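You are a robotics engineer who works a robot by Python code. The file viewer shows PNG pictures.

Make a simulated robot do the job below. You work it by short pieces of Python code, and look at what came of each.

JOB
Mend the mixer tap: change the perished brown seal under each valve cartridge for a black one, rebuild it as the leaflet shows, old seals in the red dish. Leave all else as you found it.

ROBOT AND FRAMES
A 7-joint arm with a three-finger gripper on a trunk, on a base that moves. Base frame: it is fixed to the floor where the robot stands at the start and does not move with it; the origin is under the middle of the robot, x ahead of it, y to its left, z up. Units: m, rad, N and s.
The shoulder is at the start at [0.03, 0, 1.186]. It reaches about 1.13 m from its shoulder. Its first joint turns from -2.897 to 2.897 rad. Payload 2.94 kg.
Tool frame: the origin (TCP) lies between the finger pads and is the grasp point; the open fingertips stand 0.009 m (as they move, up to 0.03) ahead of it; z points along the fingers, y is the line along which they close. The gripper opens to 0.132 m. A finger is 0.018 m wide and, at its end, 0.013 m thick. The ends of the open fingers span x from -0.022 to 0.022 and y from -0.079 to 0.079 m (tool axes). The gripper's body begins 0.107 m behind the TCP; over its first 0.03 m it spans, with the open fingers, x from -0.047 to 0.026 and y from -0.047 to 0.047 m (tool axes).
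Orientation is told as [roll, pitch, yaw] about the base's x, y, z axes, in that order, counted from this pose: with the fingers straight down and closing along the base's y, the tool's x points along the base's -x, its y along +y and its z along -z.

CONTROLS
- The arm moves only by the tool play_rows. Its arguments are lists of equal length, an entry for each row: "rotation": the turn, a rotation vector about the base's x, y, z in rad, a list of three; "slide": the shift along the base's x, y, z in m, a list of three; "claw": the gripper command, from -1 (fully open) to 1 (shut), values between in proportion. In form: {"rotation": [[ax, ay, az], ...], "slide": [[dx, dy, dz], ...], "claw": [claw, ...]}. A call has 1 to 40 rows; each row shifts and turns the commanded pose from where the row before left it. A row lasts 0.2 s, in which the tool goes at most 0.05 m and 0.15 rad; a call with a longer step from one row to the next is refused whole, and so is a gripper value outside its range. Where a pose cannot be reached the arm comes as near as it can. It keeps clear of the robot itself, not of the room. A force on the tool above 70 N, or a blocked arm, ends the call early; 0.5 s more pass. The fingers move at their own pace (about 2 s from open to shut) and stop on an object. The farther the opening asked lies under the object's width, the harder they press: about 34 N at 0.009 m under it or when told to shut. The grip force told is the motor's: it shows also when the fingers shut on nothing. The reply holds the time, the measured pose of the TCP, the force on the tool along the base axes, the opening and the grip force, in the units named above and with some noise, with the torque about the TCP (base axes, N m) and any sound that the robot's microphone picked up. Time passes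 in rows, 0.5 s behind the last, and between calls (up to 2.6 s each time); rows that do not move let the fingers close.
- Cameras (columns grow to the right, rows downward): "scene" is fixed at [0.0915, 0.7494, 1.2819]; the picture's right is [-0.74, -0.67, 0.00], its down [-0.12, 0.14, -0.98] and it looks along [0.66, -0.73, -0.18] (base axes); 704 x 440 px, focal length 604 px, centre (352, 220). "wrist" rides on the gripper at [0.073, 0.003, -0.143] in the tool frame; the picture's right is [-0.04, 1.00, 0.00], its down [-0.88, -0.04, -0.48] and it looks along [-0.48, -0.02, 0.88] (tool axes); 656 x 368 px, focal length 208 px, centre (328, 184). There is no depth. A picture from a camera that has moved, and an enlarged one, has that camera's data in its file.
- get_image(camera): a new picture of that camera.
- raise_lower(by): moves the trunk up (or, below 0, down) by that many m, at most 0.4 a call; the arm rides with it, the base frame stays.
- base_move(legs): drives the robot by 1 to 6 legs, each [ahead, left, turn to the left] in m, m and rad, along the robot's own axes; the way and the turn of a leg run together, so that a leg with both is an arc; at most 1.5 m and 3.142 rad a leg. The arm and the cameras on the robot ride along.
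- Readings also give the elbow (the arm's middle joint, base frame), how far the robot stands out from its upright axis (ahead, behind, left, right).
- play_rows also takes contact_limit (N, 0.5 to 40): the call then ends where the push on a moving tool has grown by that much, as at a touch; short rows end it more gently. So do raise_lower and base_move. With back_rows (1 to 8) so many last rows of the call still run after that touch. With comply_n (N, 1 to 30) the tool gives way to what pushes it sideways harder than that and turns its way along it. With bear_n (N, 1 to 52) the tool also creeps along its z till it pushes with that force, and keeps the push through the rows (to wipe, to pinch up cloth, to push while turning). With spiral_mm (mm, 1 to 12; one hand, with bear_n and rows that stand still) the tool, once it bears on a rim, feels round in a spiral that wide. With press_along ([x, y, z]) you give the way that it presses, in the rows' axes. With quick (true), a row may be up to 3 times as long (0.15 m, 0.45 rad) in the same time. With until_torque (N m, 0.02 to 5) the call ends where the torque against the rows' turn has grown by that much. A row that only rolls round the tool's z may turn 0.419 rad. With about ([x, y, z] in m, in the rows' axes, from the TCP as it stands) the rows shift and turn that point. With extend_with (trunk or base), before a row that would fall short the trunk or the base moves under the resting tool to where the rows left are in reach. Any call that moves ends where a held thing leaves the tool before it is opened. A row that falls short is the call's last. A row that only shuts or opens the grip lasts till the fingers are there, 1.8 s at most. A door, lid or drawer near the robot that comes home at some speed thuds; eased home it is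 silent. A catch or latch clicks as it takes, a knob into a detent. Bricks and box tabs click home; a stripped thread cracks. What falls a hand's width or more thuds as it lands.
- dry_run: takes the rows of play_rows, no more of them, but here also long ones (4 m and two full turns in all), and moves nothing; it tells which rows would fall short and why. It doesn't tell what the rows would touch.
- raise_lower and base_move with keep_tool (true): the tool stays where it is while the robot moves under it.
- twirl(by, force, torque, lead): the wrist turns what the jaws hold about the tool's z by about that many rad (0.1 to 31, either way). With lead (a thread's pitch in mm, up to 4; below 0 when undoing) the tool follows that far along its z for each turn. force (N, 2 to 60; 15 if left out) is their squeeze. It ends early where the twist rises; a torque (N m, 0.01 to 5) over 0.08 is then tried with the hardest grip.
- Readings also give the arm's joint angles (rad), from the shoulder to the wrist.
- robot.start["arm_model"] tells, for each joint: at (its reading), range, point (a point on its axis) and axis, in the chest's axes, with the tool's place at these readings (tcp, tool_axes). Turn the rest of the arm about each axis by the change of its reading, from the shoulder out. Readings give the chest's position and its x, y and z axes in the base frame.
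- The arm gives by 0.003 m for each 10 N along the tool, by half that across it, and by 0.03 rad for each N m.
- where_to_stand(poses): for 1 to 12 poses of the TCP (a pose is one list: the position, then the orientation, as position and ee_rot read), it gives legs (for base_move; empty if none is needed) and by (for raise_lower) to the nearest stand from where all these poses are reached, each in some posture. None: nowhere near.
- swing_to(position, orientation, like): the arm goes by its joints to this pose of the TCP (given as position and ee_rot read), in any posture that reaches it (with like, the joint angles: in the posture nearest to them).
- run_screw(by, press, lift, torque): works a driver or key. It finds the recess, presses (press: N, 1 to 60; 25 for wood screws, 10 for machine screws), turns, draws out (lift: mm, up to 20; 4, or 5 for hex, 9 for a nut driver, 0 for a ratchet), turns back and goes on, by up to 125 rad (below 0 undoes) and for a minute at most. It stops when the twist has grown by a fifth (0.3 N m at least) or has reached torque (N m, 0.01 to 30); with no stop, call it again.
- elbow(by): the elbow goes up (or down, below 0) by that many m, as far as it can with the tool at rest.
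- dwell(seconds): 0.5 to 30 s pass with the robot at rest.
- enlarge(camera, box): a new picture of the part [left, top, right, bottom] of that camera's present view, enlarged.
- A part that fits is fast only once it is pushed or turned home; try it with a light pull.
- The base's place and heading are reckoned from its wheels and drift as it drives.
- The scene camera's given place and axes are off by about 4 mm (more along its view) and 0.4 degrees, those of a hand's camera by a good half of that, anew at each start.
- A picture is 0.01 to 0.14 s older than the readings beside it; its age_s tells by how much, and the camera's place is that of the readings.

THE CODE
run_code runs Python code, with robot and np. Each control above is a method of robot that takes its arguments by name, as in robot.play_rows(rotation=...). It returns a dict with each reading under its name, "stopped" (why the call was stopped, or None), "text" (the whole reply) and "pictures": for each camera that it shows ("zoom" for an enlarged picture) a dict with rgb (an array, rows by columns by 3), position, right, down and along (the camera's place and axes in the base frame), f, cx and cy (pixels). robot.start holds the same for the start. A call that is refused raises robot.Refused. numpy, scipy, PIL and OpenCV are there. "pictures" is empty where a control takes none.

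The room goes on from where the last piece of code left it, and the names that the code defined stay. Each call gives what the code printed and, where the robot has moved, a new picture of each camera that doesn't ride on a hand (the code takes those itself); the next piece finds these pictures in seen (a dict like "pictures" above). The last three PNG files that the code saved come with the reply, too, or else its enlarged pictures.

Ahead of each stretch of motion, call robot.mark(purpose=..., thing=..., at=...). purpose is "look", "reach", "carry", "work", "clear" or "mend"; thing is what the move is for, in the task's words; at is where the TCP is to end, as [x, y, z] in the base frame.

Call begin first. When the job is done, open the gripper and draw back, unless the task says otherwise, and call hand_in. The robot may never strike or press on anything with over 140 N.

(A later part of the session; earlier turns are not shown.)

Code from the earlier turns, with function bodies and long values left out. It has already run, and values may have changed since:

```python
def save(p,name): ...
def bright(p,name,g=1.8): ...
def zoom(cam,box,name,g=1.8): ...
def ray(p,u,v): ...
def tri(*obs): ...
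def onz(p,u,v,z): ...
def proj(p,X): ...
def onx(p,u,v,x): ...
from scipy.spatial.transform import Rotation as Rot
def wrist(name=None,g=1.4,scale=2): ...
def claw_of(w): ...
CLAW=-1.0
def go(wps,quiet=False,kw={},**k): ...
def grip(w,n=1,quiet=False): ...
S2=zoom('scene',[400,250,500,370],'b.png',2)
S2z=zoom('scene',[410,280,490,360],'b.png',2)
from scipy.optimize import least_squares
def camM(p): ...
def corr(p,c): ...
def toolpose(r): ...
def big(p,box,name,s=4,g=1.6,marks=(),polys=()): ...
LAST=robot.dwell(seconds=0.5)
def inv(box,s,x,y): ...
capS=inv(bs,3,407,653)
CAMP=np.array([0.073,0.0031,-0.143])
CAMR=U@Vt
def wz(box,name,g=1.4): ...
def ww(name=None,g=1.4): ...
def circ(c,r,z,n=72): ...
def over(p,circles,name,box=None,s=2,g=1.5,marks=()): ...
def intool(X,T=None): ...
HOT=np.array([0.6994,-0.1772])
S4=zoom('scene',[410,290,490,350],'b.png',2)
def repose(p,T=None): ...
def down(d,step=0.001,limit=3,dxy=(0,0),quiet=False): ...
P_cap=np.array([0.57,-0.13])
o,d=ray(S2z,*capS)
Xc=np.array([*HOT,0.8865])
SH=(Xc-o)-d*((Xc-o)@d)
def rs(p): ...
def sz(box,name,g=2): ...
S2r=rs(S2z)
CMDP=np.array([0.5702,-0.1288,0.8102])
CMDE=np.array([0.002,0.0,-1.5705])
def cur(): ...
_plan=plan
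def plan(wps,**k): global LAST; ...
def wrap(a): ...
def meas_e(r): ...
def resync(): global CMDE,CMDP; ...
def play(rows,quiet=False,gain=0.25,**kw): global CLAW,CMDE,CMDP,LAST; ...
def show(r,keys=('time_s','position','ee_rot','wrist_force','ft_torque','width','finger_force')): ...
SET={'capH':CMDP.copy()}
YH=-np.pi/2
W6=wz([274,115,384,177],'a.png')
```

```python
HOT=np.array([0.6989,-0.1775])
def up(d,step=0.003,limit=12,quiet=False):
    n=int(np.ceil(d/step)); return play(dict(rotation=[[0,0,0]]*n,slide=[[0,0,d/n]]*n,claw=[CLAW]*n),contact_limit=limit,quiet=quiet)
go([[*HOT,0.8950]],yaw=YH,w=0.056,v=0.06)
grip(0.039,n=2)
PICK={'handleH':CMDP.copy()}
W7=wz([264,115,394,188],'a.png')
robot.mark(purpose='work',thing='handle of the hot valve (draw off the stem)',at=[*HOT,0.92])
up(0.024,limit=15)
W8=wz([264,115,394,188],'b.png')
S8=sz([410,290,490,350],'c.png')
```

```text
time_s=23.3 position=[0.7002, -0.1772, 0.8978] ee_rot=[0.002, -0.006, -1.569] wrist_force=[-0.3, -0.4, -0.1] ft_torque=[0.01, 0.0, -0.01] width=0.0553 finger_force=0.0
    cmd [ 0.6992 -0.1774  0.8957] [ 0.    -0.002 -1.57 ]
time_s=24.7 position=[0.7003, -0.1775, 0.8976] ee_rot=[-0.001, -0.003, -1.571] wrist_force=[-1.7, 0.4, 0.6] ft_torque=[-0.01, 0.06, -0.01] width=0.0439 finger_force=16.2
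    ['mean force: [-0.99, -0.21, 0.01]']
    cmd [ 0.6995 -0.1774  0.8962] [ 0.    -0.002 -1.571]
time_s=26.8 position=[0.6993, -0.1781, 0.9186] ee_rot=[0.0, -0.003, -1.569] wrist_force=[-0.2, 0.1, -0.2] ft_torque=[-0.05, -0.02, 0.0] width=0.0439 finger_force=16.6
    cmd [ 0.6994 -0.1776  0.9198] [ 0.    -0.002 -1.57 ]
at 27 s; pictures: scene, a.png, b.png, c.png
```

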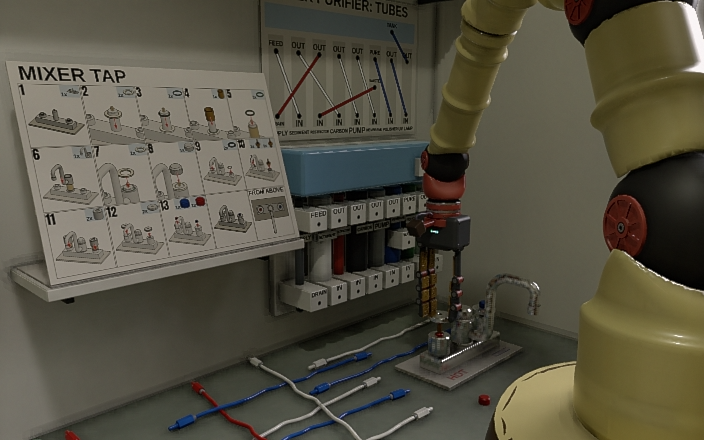

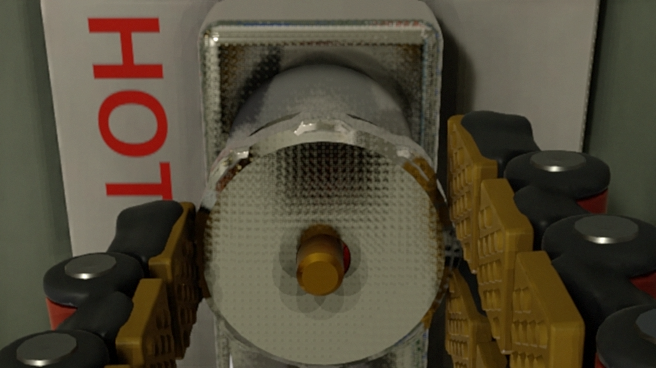

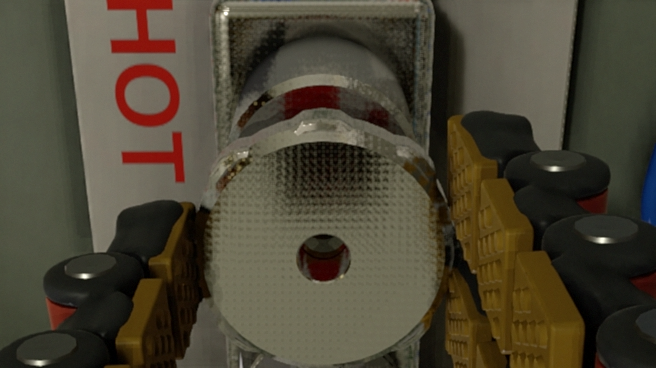

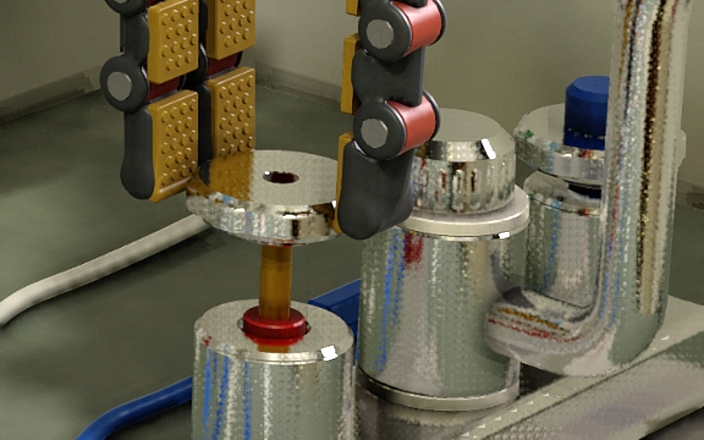

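```python
P_handle=np.array([0.568,-0.075])
robot.mark(purpose='carry',thing='handle of the hot valve',at=[*P_handle,0.812])
go([[*CMDP[:2],0.95],[0.62,-0.115,0.935],[*P_handle,0.885],[*P_handle,0.819]],yaw=YH,v=0.18,rnd=0.03)
down(0.016,step=0.0012,limit=3)
SET['handleH']=CMDP.copy(); 
W9=wz([264,115,394,188],'a.png')
S9=sz([430,375,510,435],'b.png')
```

```text
time_s=29.2 position=[0.5678, -0.0765, 0.82] ee_rot=[-0.004, -0.001, -1.57] wrist_force=[0.1, -0.1, -0.7] ft_torque=[0.01, 0.02, -0.05] width=0.0439 finger_force=16.7
    cmd [ 0.568  -0.0754  0.8192] [-1.000e-03 -0.000e+00 -1.571e+00]
time_s=30.6 position=[0.568, -0.0754, 0.8168] ee_rot=[-0.004, -0.001, -1.568] wrist_force=[0.3, 1.0, -0.6] ft_torque=[-0.02, 0.01, 0.01] width=0.0439 finger_force=16.7
    ["stopped in row 5: the force on the tool changed by as much as was asked; the commanded pose now lies on the row's line, as far along as the tool got"]
    cmd [ 0.568  -0.0754  0.8168] [-1.000e-03 -0.000e+00 -1.571e+00]
at 31 s; pictures: scene, a.png, b.png
```

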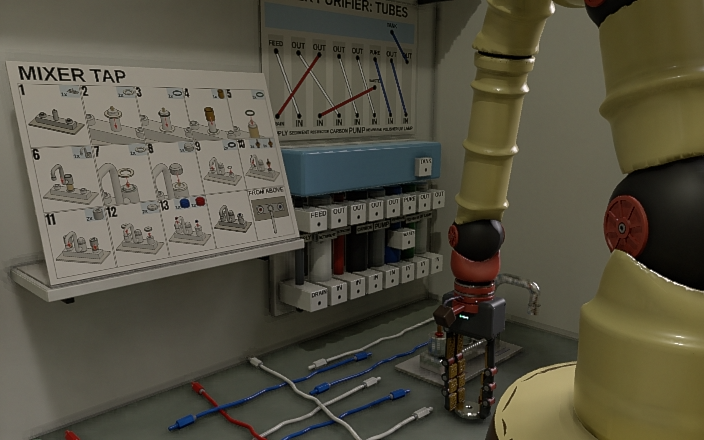

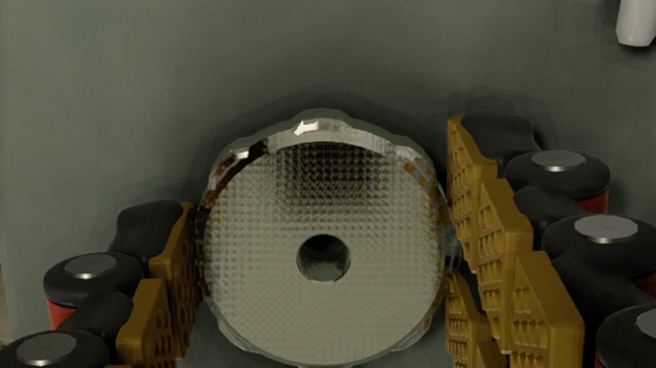

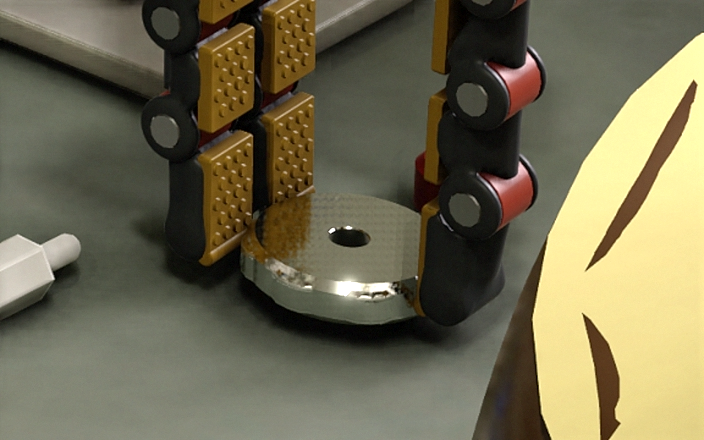

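```python
robot.mark(purpose='clear',thing='handle of the hot valve',at=[*CMDP[:2],0.86])
grip(0.058,quiet=True)
robot.mark(purpose='reach',thing='shroud of the hot valve',at=[*HOT,0.868])
go([[*CMDP[:2],0.89],[0.64,-0.13,0.94],[*HOT,0.94],[*HOT,0.868]],yaw=YH,w=0.056,v=0.18,rnd=0.03)
W10=wz([264,125,394,198],'a.png')
over(W10,[(HOT,0.019,0.857),(HOT,0.003,0.8815),(HOT,0.021,0.855),(HOT,0.008,0.8595)],'a.png',box=(130,30,530,368),s=3)
S10=sz([430,375,510,435],'b.png')
```

```text
time_s=34.2 position=[0.6998, -0.1779, 0.8684] ee_rot=[-0.001, 0.0, -1.577] wrist_force=[0.0, 0.1, -0.6] ft_torque=[-0.01, -0.02, 0.0] width=0.0562 finger_force=0.1
    cmd [ 0.6991 -0.1776  0.8681] [-0.     0.    -1.572]
at 34 s; pictures: scene, a.png, b.png
```

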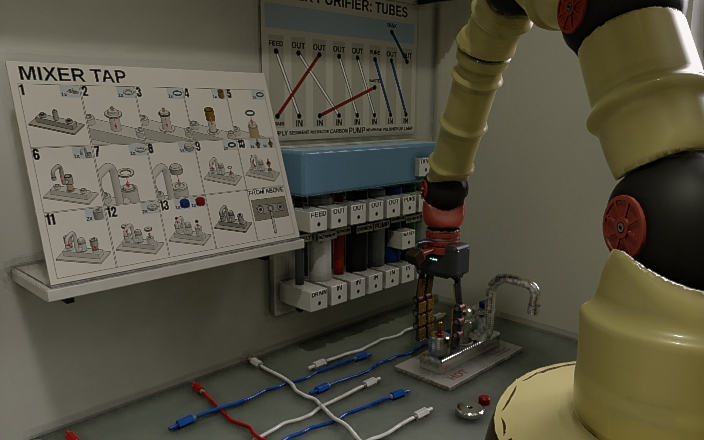

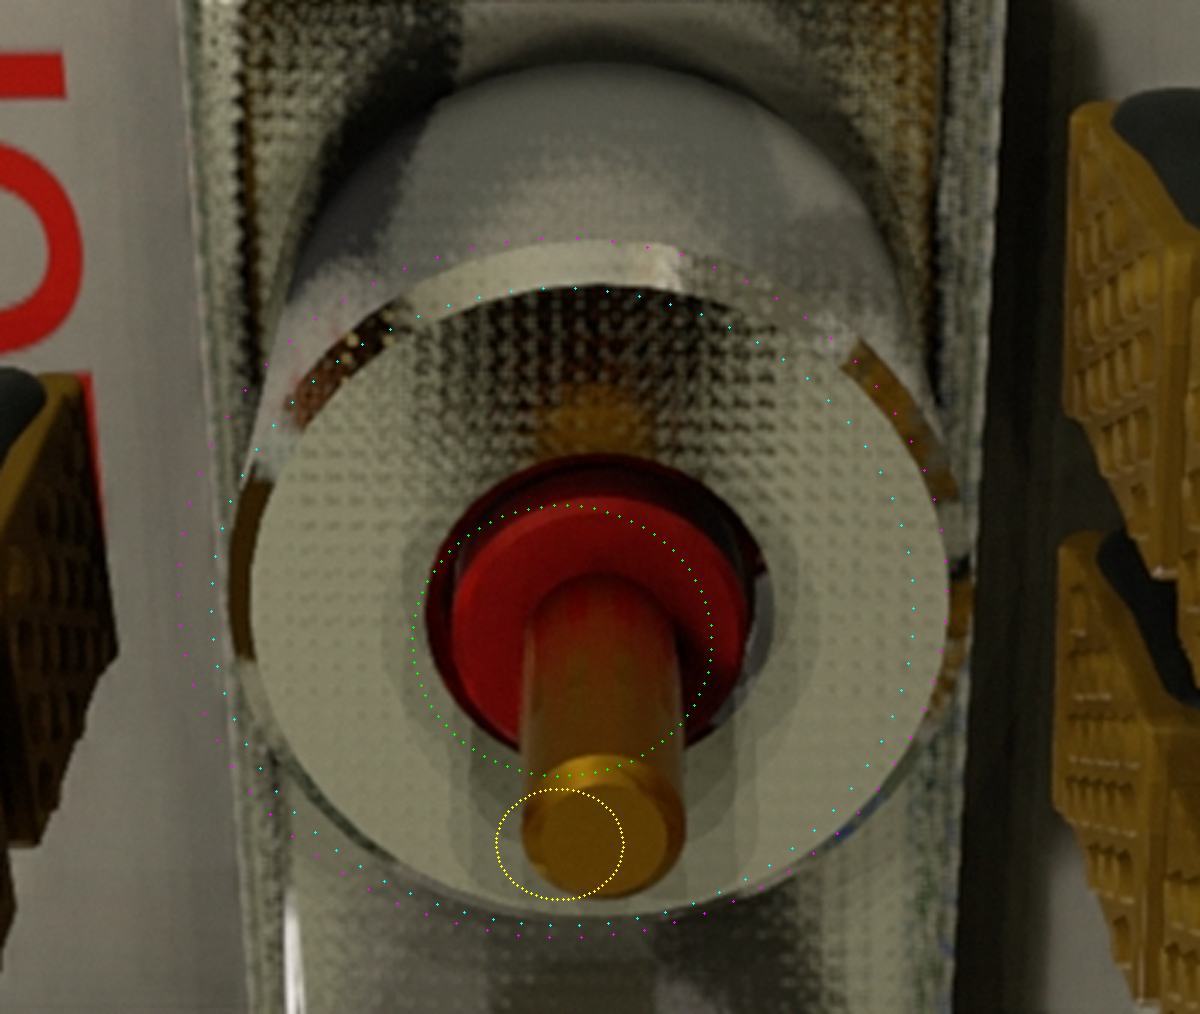

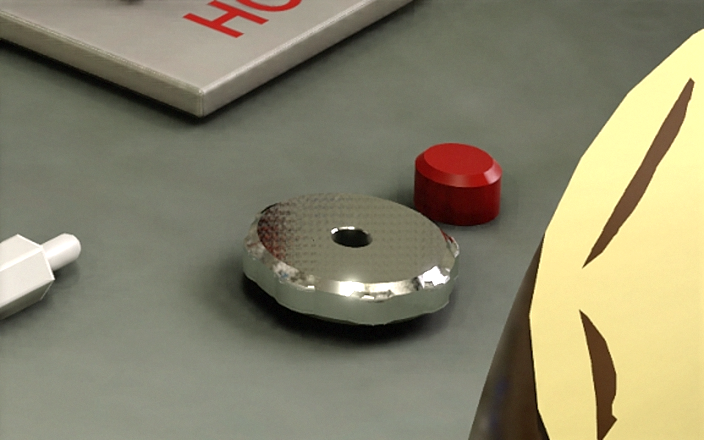

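```python
X=onz(W10,331.7,309.3,0.8815); d=X[:2]-np.array(LAST['position'][:2]); print(X,d)
def shut(w,d=(0,0,0),n=2,quiet=False):
    d=list(d)+[0]*(3-len(d)); c=claw_of(w)
    rows=dict(rotation=[[0,0,0]]*(n+1),slide=[[float(x) for x in d]]+[[0,0,0]]*n,claw=[CLAW]+[c]*n)
    return play(rows,quiet=quiet,gain=0)
shut(0.034,d)
PICK['shroudH']=CMDP.copy()
W11=wz([264,125,394,198],'a.png')
robot.mark(purpose='work',thing='shroud of the hot valve (draw off)',at=[*HOT,0.94])
up(0.03,step=0.004,limit=15)
W12=wz([264,110,394,183],'b.png')
S12=sz([410,305,490,365],'c.png')
```

```text
[ 0.7011 -0.1772  0.8815] [0.0013 0.0007]
time_s=35.6 position=[0.7001, -0.1768, 0.8693] ee_rot=[-0.003, 0.0, -1.577] wrist_force=[-0.5, -0.9, -1.1] ft_torque=[-0.01, 0.0, 0.01] width=0.0405 finger_force=20.3
    ['mean force: [0.02, -0.05, -0.03]']
    cmd [ 0.7004 -0.1769  0.8681] [-0.     0.    -1.572]
time_s=37.6 position=[0.6991, -0.1755, 0.8986] ee_rot=[-0.001, 0.0, -1.577] wrist_force=[0.4, -0.1, 0.5] ft_torque=[0.01, 0.01, 0.02] width=0.0405 finger_force=19.4
    cmd [ 0.7001 -0.1765  0.8982] [-0.     0.    -1.574]
at 38 s; pictures: scene, a.png, b.png, c.png
```

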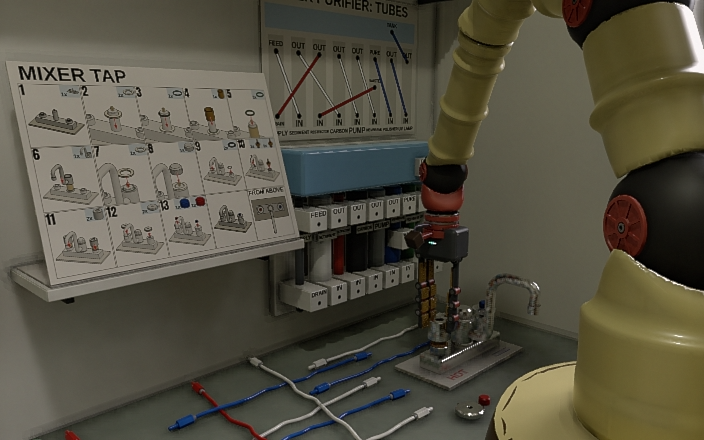

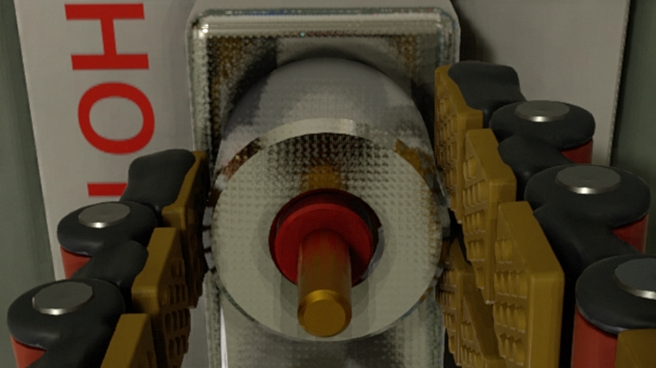

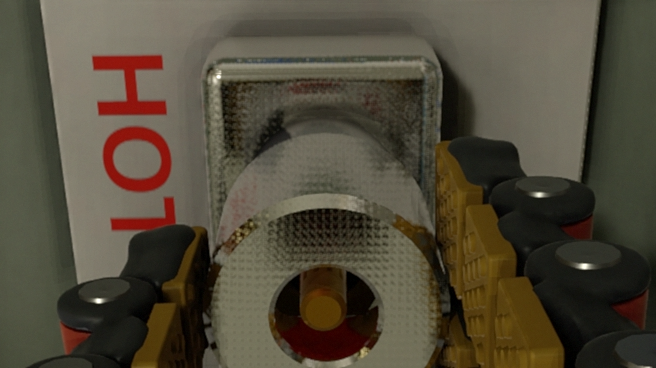

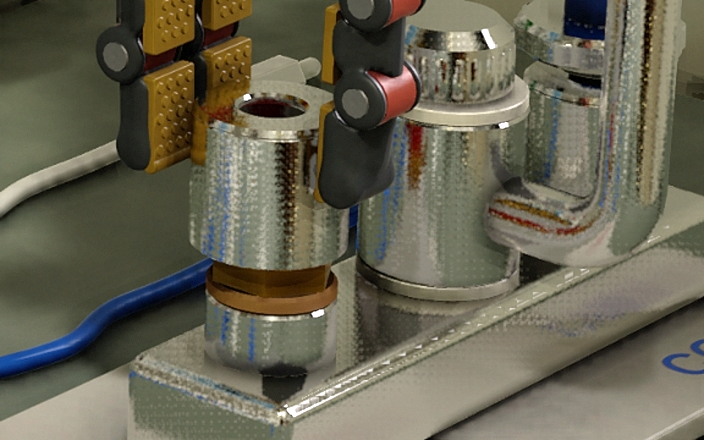

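```python
P_shroud=np.array([0.562,-0.012])
robot.mark(purpose='carry',thing='shroud of the hot valve',at=[*P_shroud,0.831])
go([[*CMDP[:2],0.972],[0.62,-0.08,0.955],[*P_shroud,0.90],[*P_shroud,0.839]],yaw=YH,v=0.18,rnd=0.025)
down(0.018,step=0.0012,limit=3)
SET['shroudH']=CMDP.copy()
W13=wz([264,125,394,198],'a.png')
S13=sz([415,305,470,360],'b.png')
S13b=sz([405,380,485,440],'c.png')
```

```text
time_s=41.2 position=[0.5607, -0.011, 0.8386] ee_rot=[0.003, 0.001, -1.569] wrist_force=[0.2, 0.6, 0.2] ft_torque=[0.01, 0.02, 0.0] width=0.0405 finger_force=19.8
    cmd [ 0.5617 -0.0118  0.8389] [ 1.00e-03  0.00e+00 -1.57e+00]
time_s=43.9 position=[0.5618, -0.0125, 0.8291] ee_rot=[0.003, 0.001, -1.569] wrist_force=[0.4, 0.0, -0.4] ft_torque=[0.02, -0.05, -0.02] width=0.0405 finger_force=19.5
    ["stopped in row 11: the force on the tool changed by as much as was asked; the commanded pose now lies on the row's line, as far along as the tool got"]
    cmd [ 0.5617 -0.0118  0.8291] [ 1.00e-03  0.00e+00 -1.57e+00]
at 44 s; pictures: scene, a.png, b.png, c.png
```

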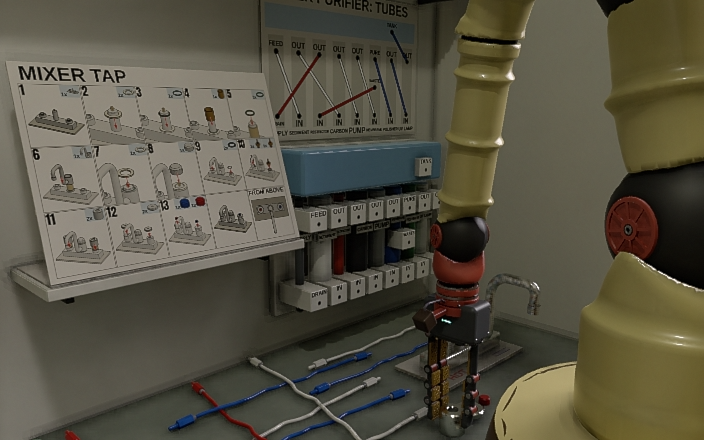

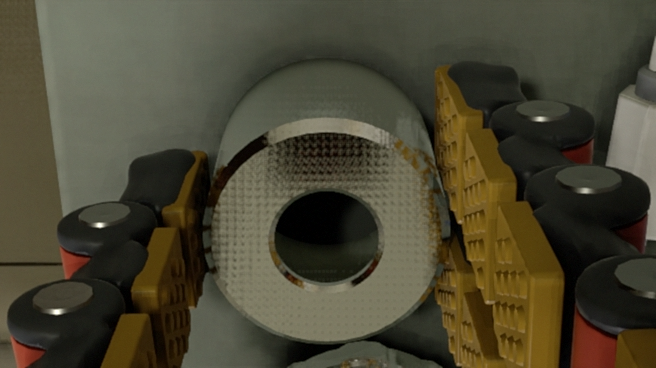

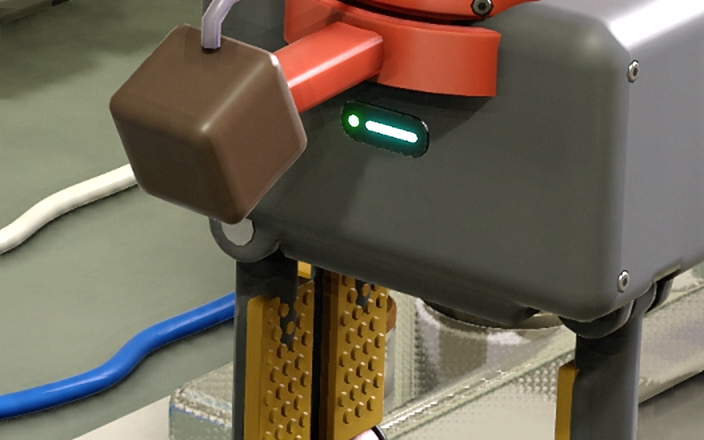

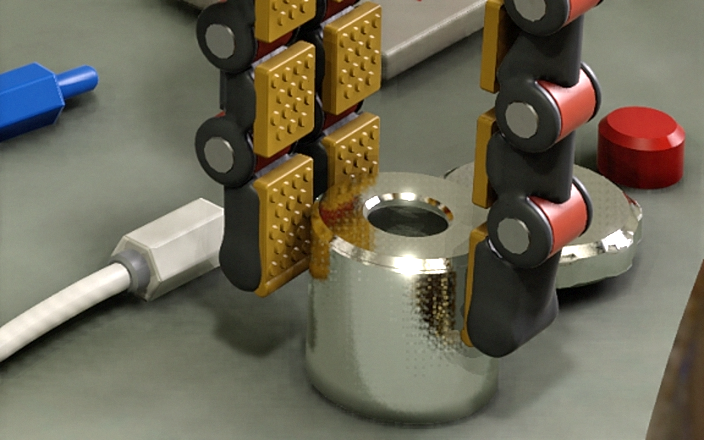

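```python
HOT=np.array([0.6998,-0.1772])
robot.mark(purpose='clear',thing='shroud of the hot valve',at=[*CMDP[:2],0.87])
grip(0.054,quiet=True)
robot.mark(purpose='reach',thing='hot valve cartridge',at=[*HOT,0.869])
go([[*CMDP[:2],0.90],[0.64,-0.10,0.94],[*HOT,0.94],[*HOT,0.905]],yaw=np.radians(-124),yaw_span=(0.2,0.9),w=0.046,w_span=(0.25,0.7),v=0.18,rnd=0.03)
W14=wz([274,115,384,177],'a.png')
big(W14,(150,10,510,368),'a.png',3)
S14=sz([415,310,470,360],'b.png')
```

```text
time_s=49.1 position=[0.6994, -0.1778, 0.906] ee_rot=[-0.001, 0.003, -2.166] wrist_force=[0.2, 0.8, 0.6] ft_torque=[0.01, 0.0, 0.02] width=0.0456 finger_force=0.0
    cmd [ 0.6997 -0.1774  0.9052] [-0.000e+00  1.000e-03 -2.165e+00]
at 49 s; pictures: scene, a.png, b.png
```

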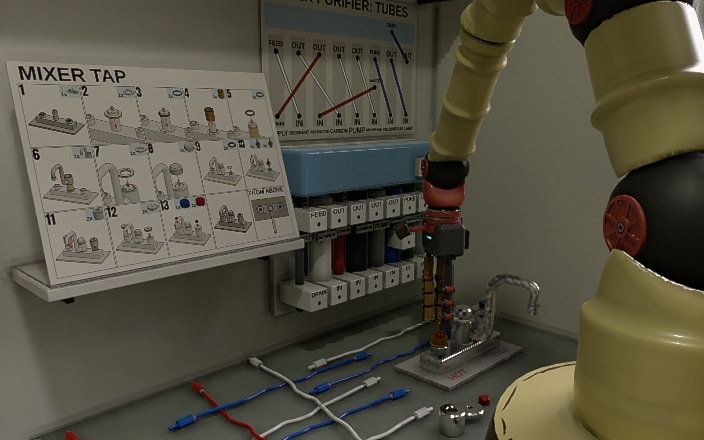

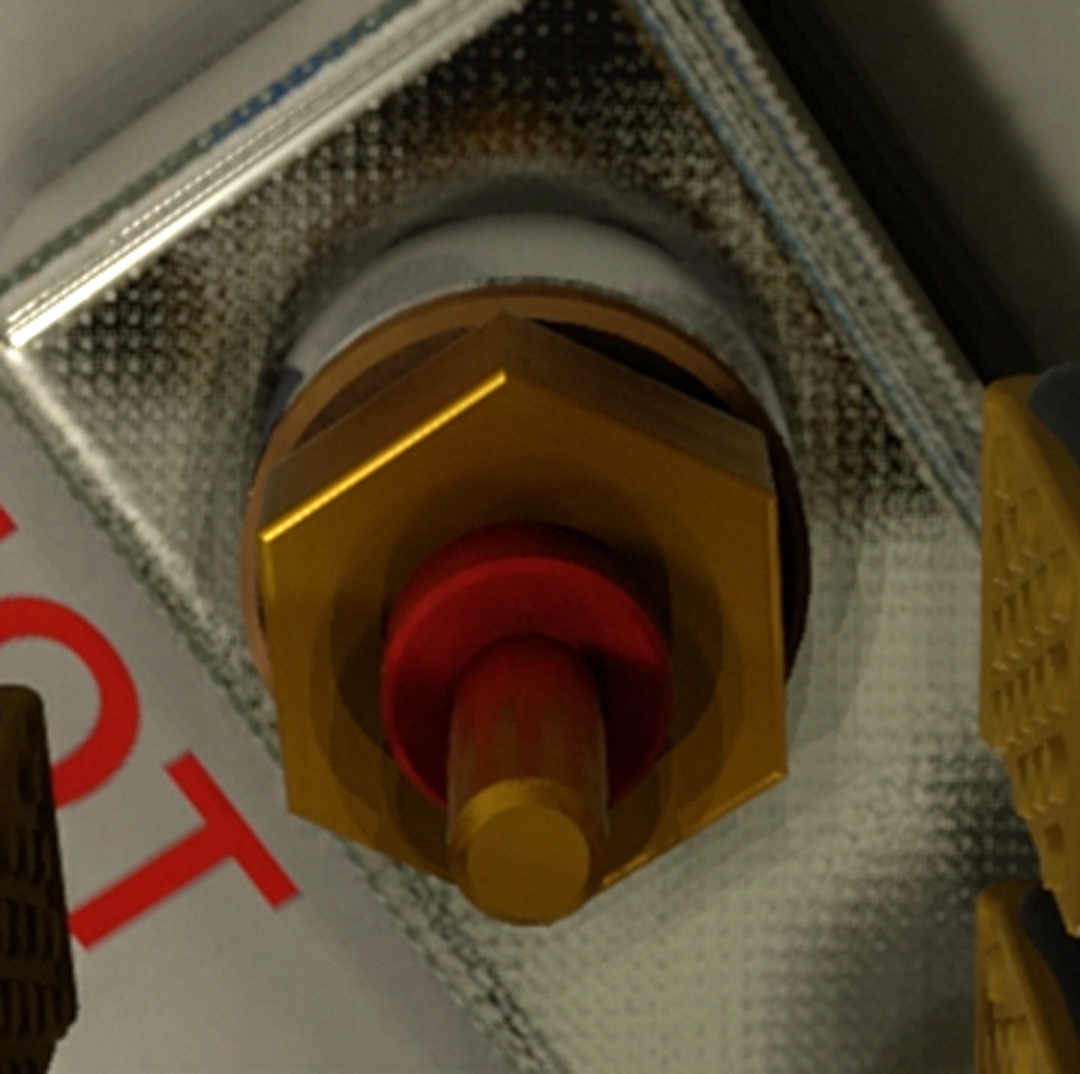

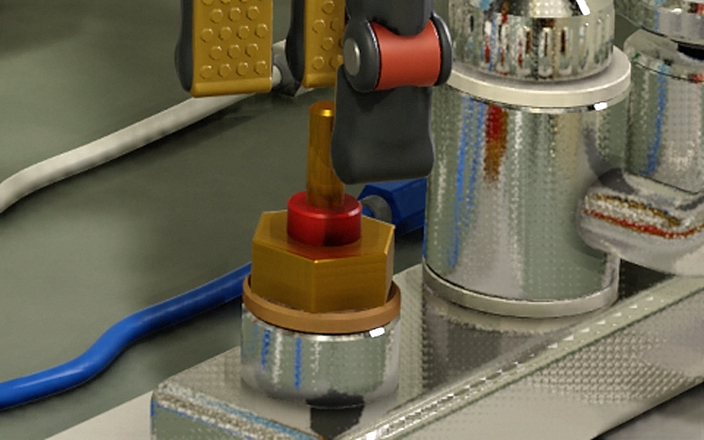

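```python
hx=[(505,370),(776,492),(787,775),(288,812),(262,536)]
for z in (0.850,0.852):
    P=np.array([onz(W14,150+x/3,10+y/3,z) for x,y in hx]); c=(P[1]+P[3]+P[2]+P[4])/4
    print(z,c,np.linalg.norm(P-c,axis=1).round(4),np.degrees(np.arctan2(P[:,1]-c[1],P[:,0]-c[0])).round(1))
print(onz(W14,150+529/3,10+860/3,0.8815))
def hexp(c,R,a0,z,n=10):
    V=[np.array([c[0]+R*np.cos(a0+k*np.pi/3),c[1]+R*np.sin(a0+k*np.pi/3),z]) for k in range(7)]
    return [V[k]+(V[k+1]-V[k])*t for k in range(6) for t in np.linspace(0,1,n,endpoint=False)]
def over2(p,sets,name,box=None,s=2,g=1.6):
    cols=[(0,255,255),(255,255,0),(255,0,255),(0,255,0),(255,255,255),(255,80,80)]
    h,w_=p['rgb'].shape[:2]
    big(p,box or (0,0,w_,h),name,s,g,polys=[([proj(p,X) for X in S],cols[i%6]) for i,S in enumerate(sets)])
Hs=np.array([0.6994,-0.1772])
over2(S14,[hexp(Hs,0.0173,np.radians(118),0.851),circ(Hs,0.018,0.837),circ(Hs,0.018,0.833),circ(Hs,0.008,0.8595),circ(Hs,0.018,0.817),circ(Hs,0.003,0.8815)],'a.png',box=(220,85,430,420),s=3,g=2.4)
```

```text
0.85 [ 0.700025 -0.177925  0.85    ] [0.0165 0.0168 0.0166 0.0167 0.0165] [ 57.8  -1.6 -62.4 177.9 118. ]
0.852 [ 0.70045  -0.177325  0.852   ] [0.0164 0.0166 0.0164 0.0166 0.0162] [ 57.7  -1.6 -62.1 177.8 118.1]
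[ 0.7006 -0.1772  0.8815]
at 49 s; pictures: a.png
```

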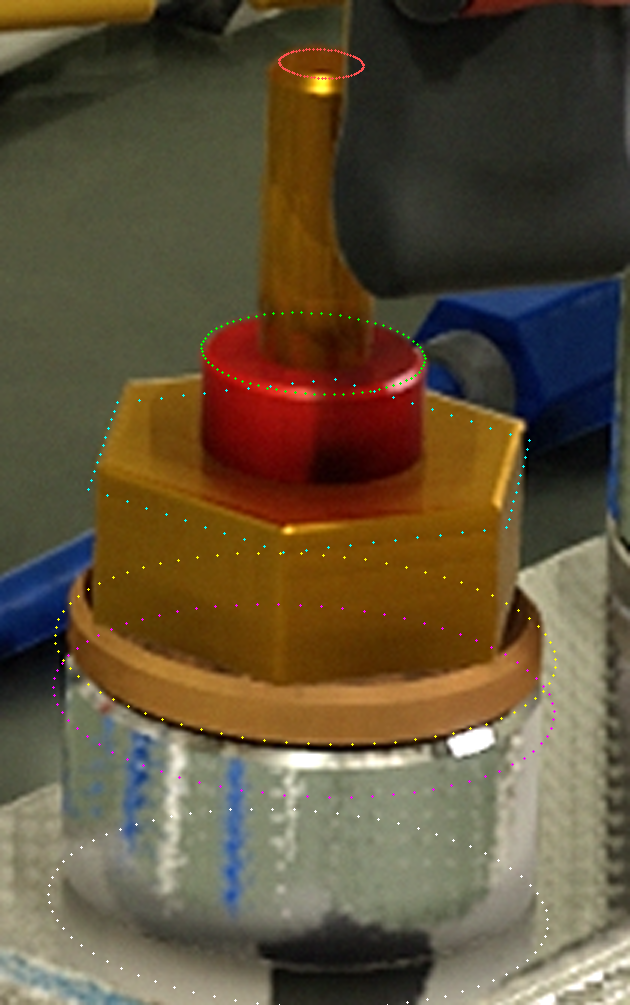

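```python
X=np.array([0.70055,-0.1772]); d=X-np.array(LAST['position'][:2]); print(d)
go([[*(CMDP[:2]+d*0.7),0.8715]],yaw=np.radians(-122),w=0.038,v=0.06)
W15=wz([274,125,384,187],'a.png')
over2(W15,[hexp(HOT,0.0165,np.radians(118),0.8525),circ(HOT,0.008,0.8595),circ(HOT,0.003,0.8815)],'a.png',box=(130,30,530,368),s=3)
S15=sz([415,310,470,360],'b.png')
```

```text
[0.00115 0.0006 ]
time_s=50.4 position=[0.7012, -0.1753, 0.8709] ee_rot=[-0.001, -0.001, -2.132] wrist_force=[0.5, 0.1, 0.4] ft_torque=[0.0, 0.01, 0.03] width=0.0377 finger_force=0.1
    cmd [ 0.7007 -0.1765  0.8714] [-0.   -0.   -2.13]
at 50 s; pictures: scene, a.png, b.png
```

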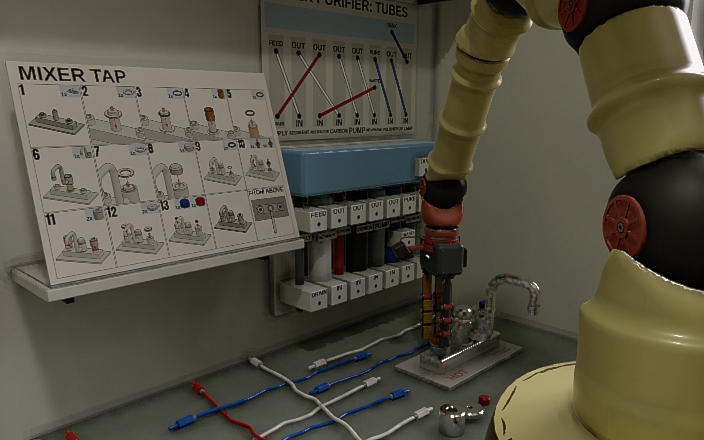

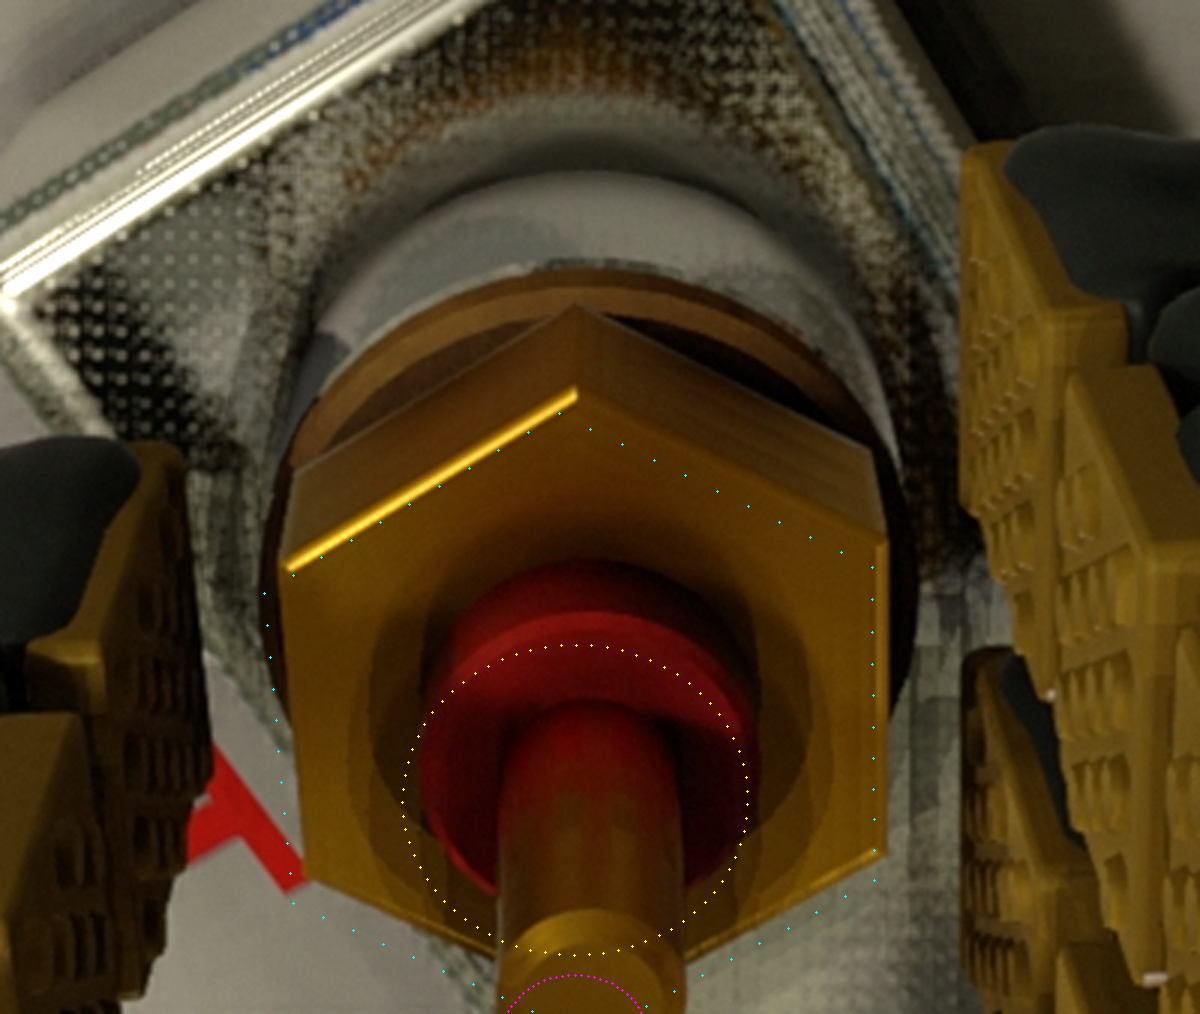

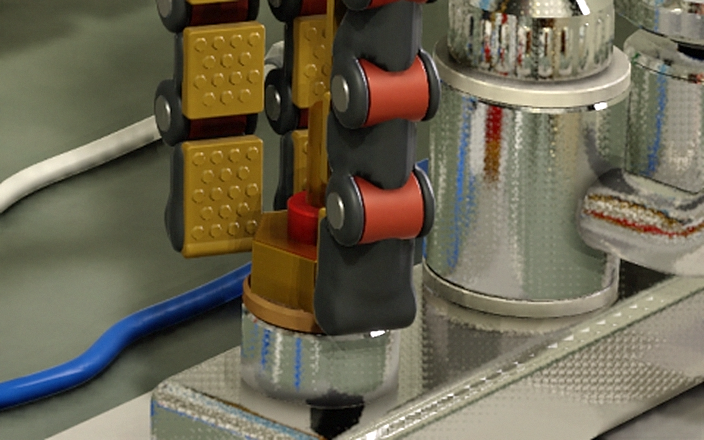

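```python
def toolcam(p):
    q=dict(p); q['position']=CAMP.copy(); q['right'],q['down'],q['along']=CAMR.T; return q
def fithex(p,px,R=0.0164,z0=0.02):
    q=toolcam(p)
    def f(v):
        r=[]
        for u in px:
            V=[proj(q,[v[0]+R*np.cos(v[3]+k*np.pi/3),v[1]+R*np.sin(v[3]+k*np.pi/3),v[2]]) for k in range(6)]
            k=np.argmin([np.linalg.norm(x-u) for x in V]); r+=list(V[k]-u)
        return r
    s=least_squares(f,[0,0,z0,0],x_scale=[1e-3,1e-3,1e-3,1e-2]); return s.x.round(4),np.abs(s.fun).max().round(2)
print(fithex(W15,[np.array([130+x/3,30+y/3]) for x,y in [(577,388),(888,540),(886,853),(307,876),(284,568)]]))
print(fithex(W14,[np.array([150+x/3,10+y/3]) for x,y in hx],z0=0.053))
def tool_at_z(p,u,v,z): return onz(toolcam(p),u,v,z)
for z in (0.028,0.030): print(tool_at_z(W15,130+962/3,30+148/3,z),tool_at_z(W15,130+962/3,30+655/3,z),tool_at_z(W15,130+186/3,30+450/3,z))
print(tri((toolcam(W15),130+577/3,30+388/3),(toolcam(W15),130+577/3,30+388/3+0.01)) if 0 else '')
over2(S15,[[np.array(LAST['position'])+toolpose(LAST)[1]@np.array([x,0.0188,z]) for x in np.linspace(0.004,0.022,10)] for z in (0.03,0.028)],'a.png',box=(150,130,430,360),s=3,g=2.4)
```

```text
(array([-0.0013,  0.0006,  0.0191,  0.0003]), np.float64(0.76))
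(array([ 0.001 ,  0.0007,  0.0535, -0.0354]), np.float64(1.24))
[0.023  0.0191 0.028 ] [-0.003   0.0193  0.028 ] [ 0.0096 -0.0187  0.028 ]
[0.0224 0.0193 0.03  ] [-0.0039  0.0195  0.03  ] [ 0.0088 -0.019   0.03  ]
at 50 s; pictures: a.png
```

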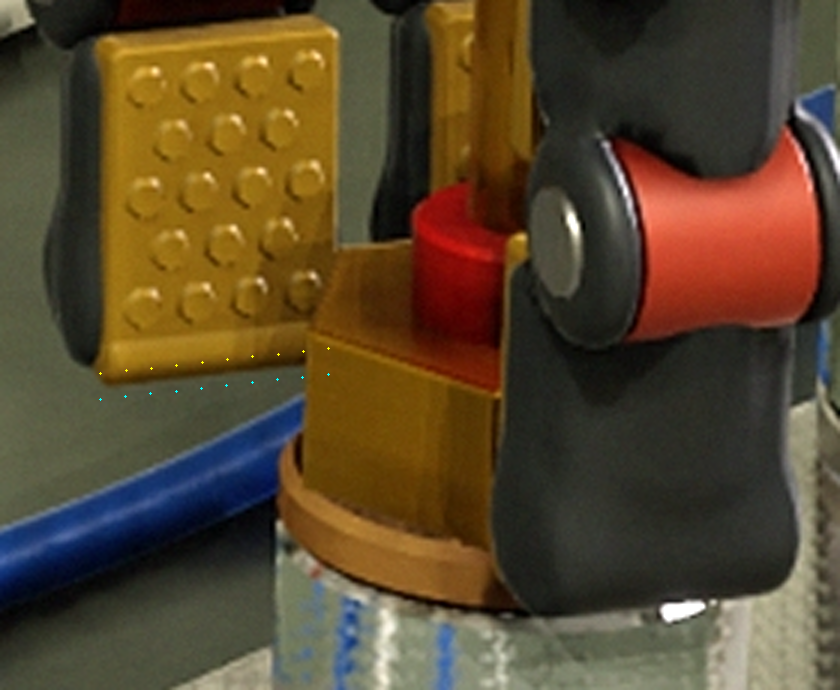

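```python
def t2w(dx,dy,dz=0): return toolpose(LAST)[1]@np.array([dx,dy,dz])
shut(0.017,t2w(-0.0013,0.0006,-0.0007))
def turn(a,step=0.1,rise=0.0,**kw):
    n=int(np.ceil(abs(a)/step)); 
    return play(dict(rotation=[[0,0,a/n]]*n,slide=[[0,0,rise/n]]*n,claw=[CLAW]*n),gain=0,**kw)
robot.mark(purpose='work',thing='hot valve cartridge (unscrew)',at=[*HOT,0.873])
turn(0.35,step=0.05,until_torque=1.0)
W16=wz([254,105,404,190],'a.png')
S16=sz([385,300,525,395],'b.png')
print(proj(S16,[0.6375,-0.1208,0.789]))
```

```text
time_s=52.1 position=[0.7004, -0.178, 0.8729] ee_rot=[-0.001, -0.001, -2.132] wrist_force=[3.0, -1.8, 0.2] ft_torque=[-0.1, 0.05, -0.08] width=0.0288 finger_force=33.6
    ['mean force: [1.9, -1.54, -0.31]']
    cmd [ 0.7005 -0.1779  0.8721] [-0.   -0.   -2.13]
time_s=53.8 position=[0.7003, -0.1779, 0.873] ee_rot=[-0.001, -0.001, -1.783] wrist_force=[-2.6, -0.3, 0.3] ft_torque=[-0.05, -0.04, -0.03] width=0.0288 finger_force=33.9
    cmd [ 0.7005 -0.1779  0.8721] [-0.   -0.   -1.78]
[325.63579004 404.73113065]
at 54 s; pictures: scene, a.png, b.png
```

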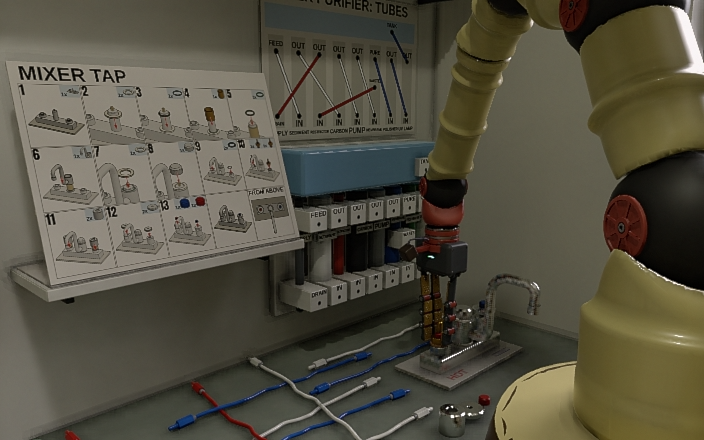

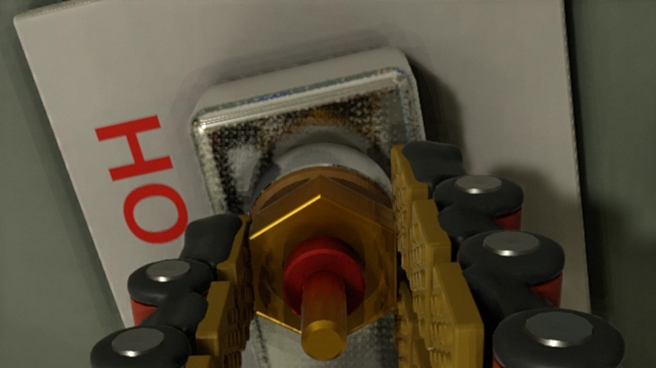

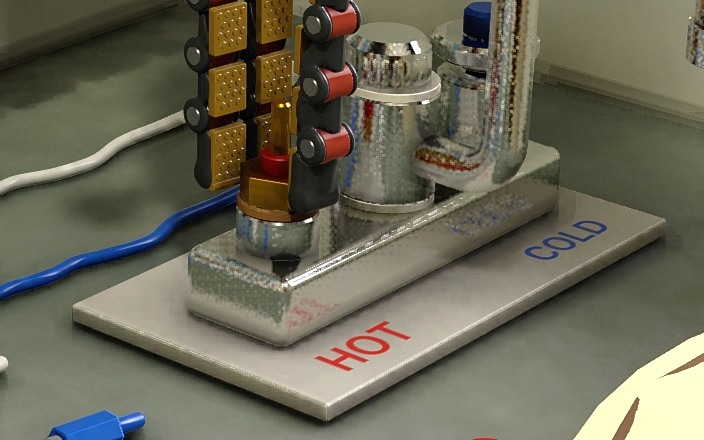

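```python
for x in (0.545,0.562): 
    X=onx(S13,235,222,x); print('camera lowest point',X, X[2]-0.8291)
print('spout top',onx(rs(S2),560,91,0.60),onx(rs(S2),560,91,0.58))
LAST=robot.twirl(by=-12.6,force=20,lead=-2.0)
print(LAST['text']); resync()
W17=wz([254,105,404,190],'a.png')
S17=sz([415,300,480,360],'b.png')
```

```text
camera lowest point [0.545  0.084  0.9753] 0.1462
camera lowest point [0.562  0.0595 0.9638] 0.13470000000000004
spout top [ 0.6    -0.2441  0.9795] [ 0.58   -0.2055  0.9914]
time_s: 101.2
position: [0.6993, -0.1782, 0.8762]
ee_rot: [0.001, -0.005, 1.394]
wrist_force: [-0.2, -0.1, -0.7]
mean force: [0.49, -0.09, -0.17]
ft_torque: [-0.03, -0.01, 0.0]
width: 0.0441
finger_force: 0.1
joint angles: [0.892, 0.48, 0.581, 1.452, 0.01, 0.627, -2.039]
elbow: [0.4737, -0.0131, 1.4569]
trunk travel left (down, up): [-0.25, 0.29]
robot x, y, heading: [0.1878, 0.168, 0.25]
stands out: [0.473, 0.275, 0.27, 0.556]
chest position: [0.1922, 0.1678, 1.1852]
chest axes: [[0.968, 0.2509, -0.0036], [-0.2509, 0.968, 0.0029], [0.0042, -0.0019, 1.0]]
fingers rolled: -12.601
strokes: 5
at 101 s; pictures: scene, a.png, b.png
```

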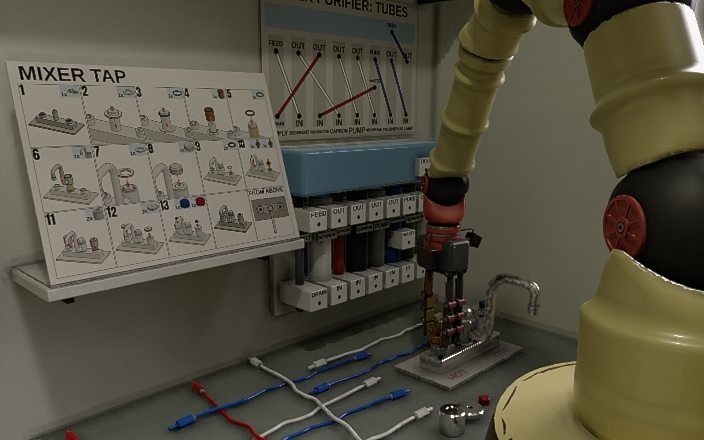

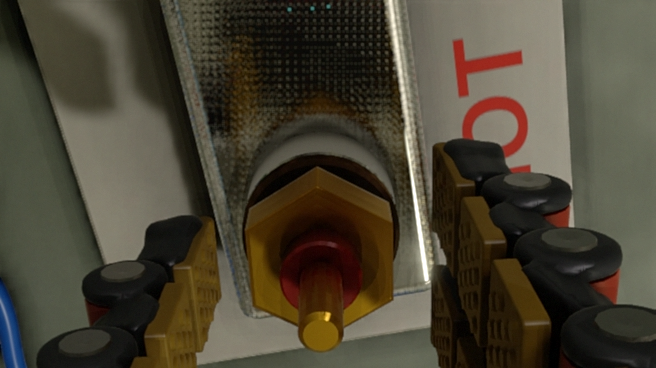

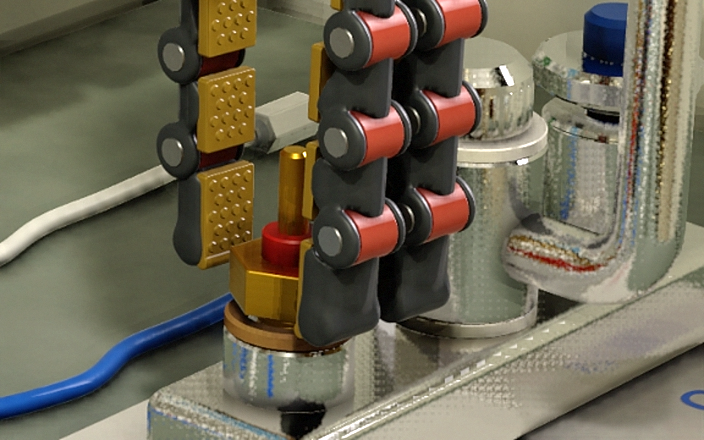

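```python
CLAW=claw_of(0.0445)
W17=wz([274,125,384,187],'a.png')
big(W17,(130,30,530,368),'a.png',3)
Hs=np.array([0.6994,-0.1772])
over2(S17,[hexp(Hs,0.0165,1.394+np.pi,0.8565),circ(Hs,0.017,0.837),circ(Hs,0.008,0.8635),circ(Hs,0.003,0.8855)],'b.png',box=(200,130,380,400),s=4,g=2.4)
print(proj(S17,[*Hs,0.8815]),proj(S17,[*Hs,0.8855]),proj(S14,[*Hs,0.8815]))
```

```text
[294.64412286 161.89408539] [295.05669756 147.2131594 ] [327.13004645 106.30952479]
at 101 s; pictures: a.png, b.png
```

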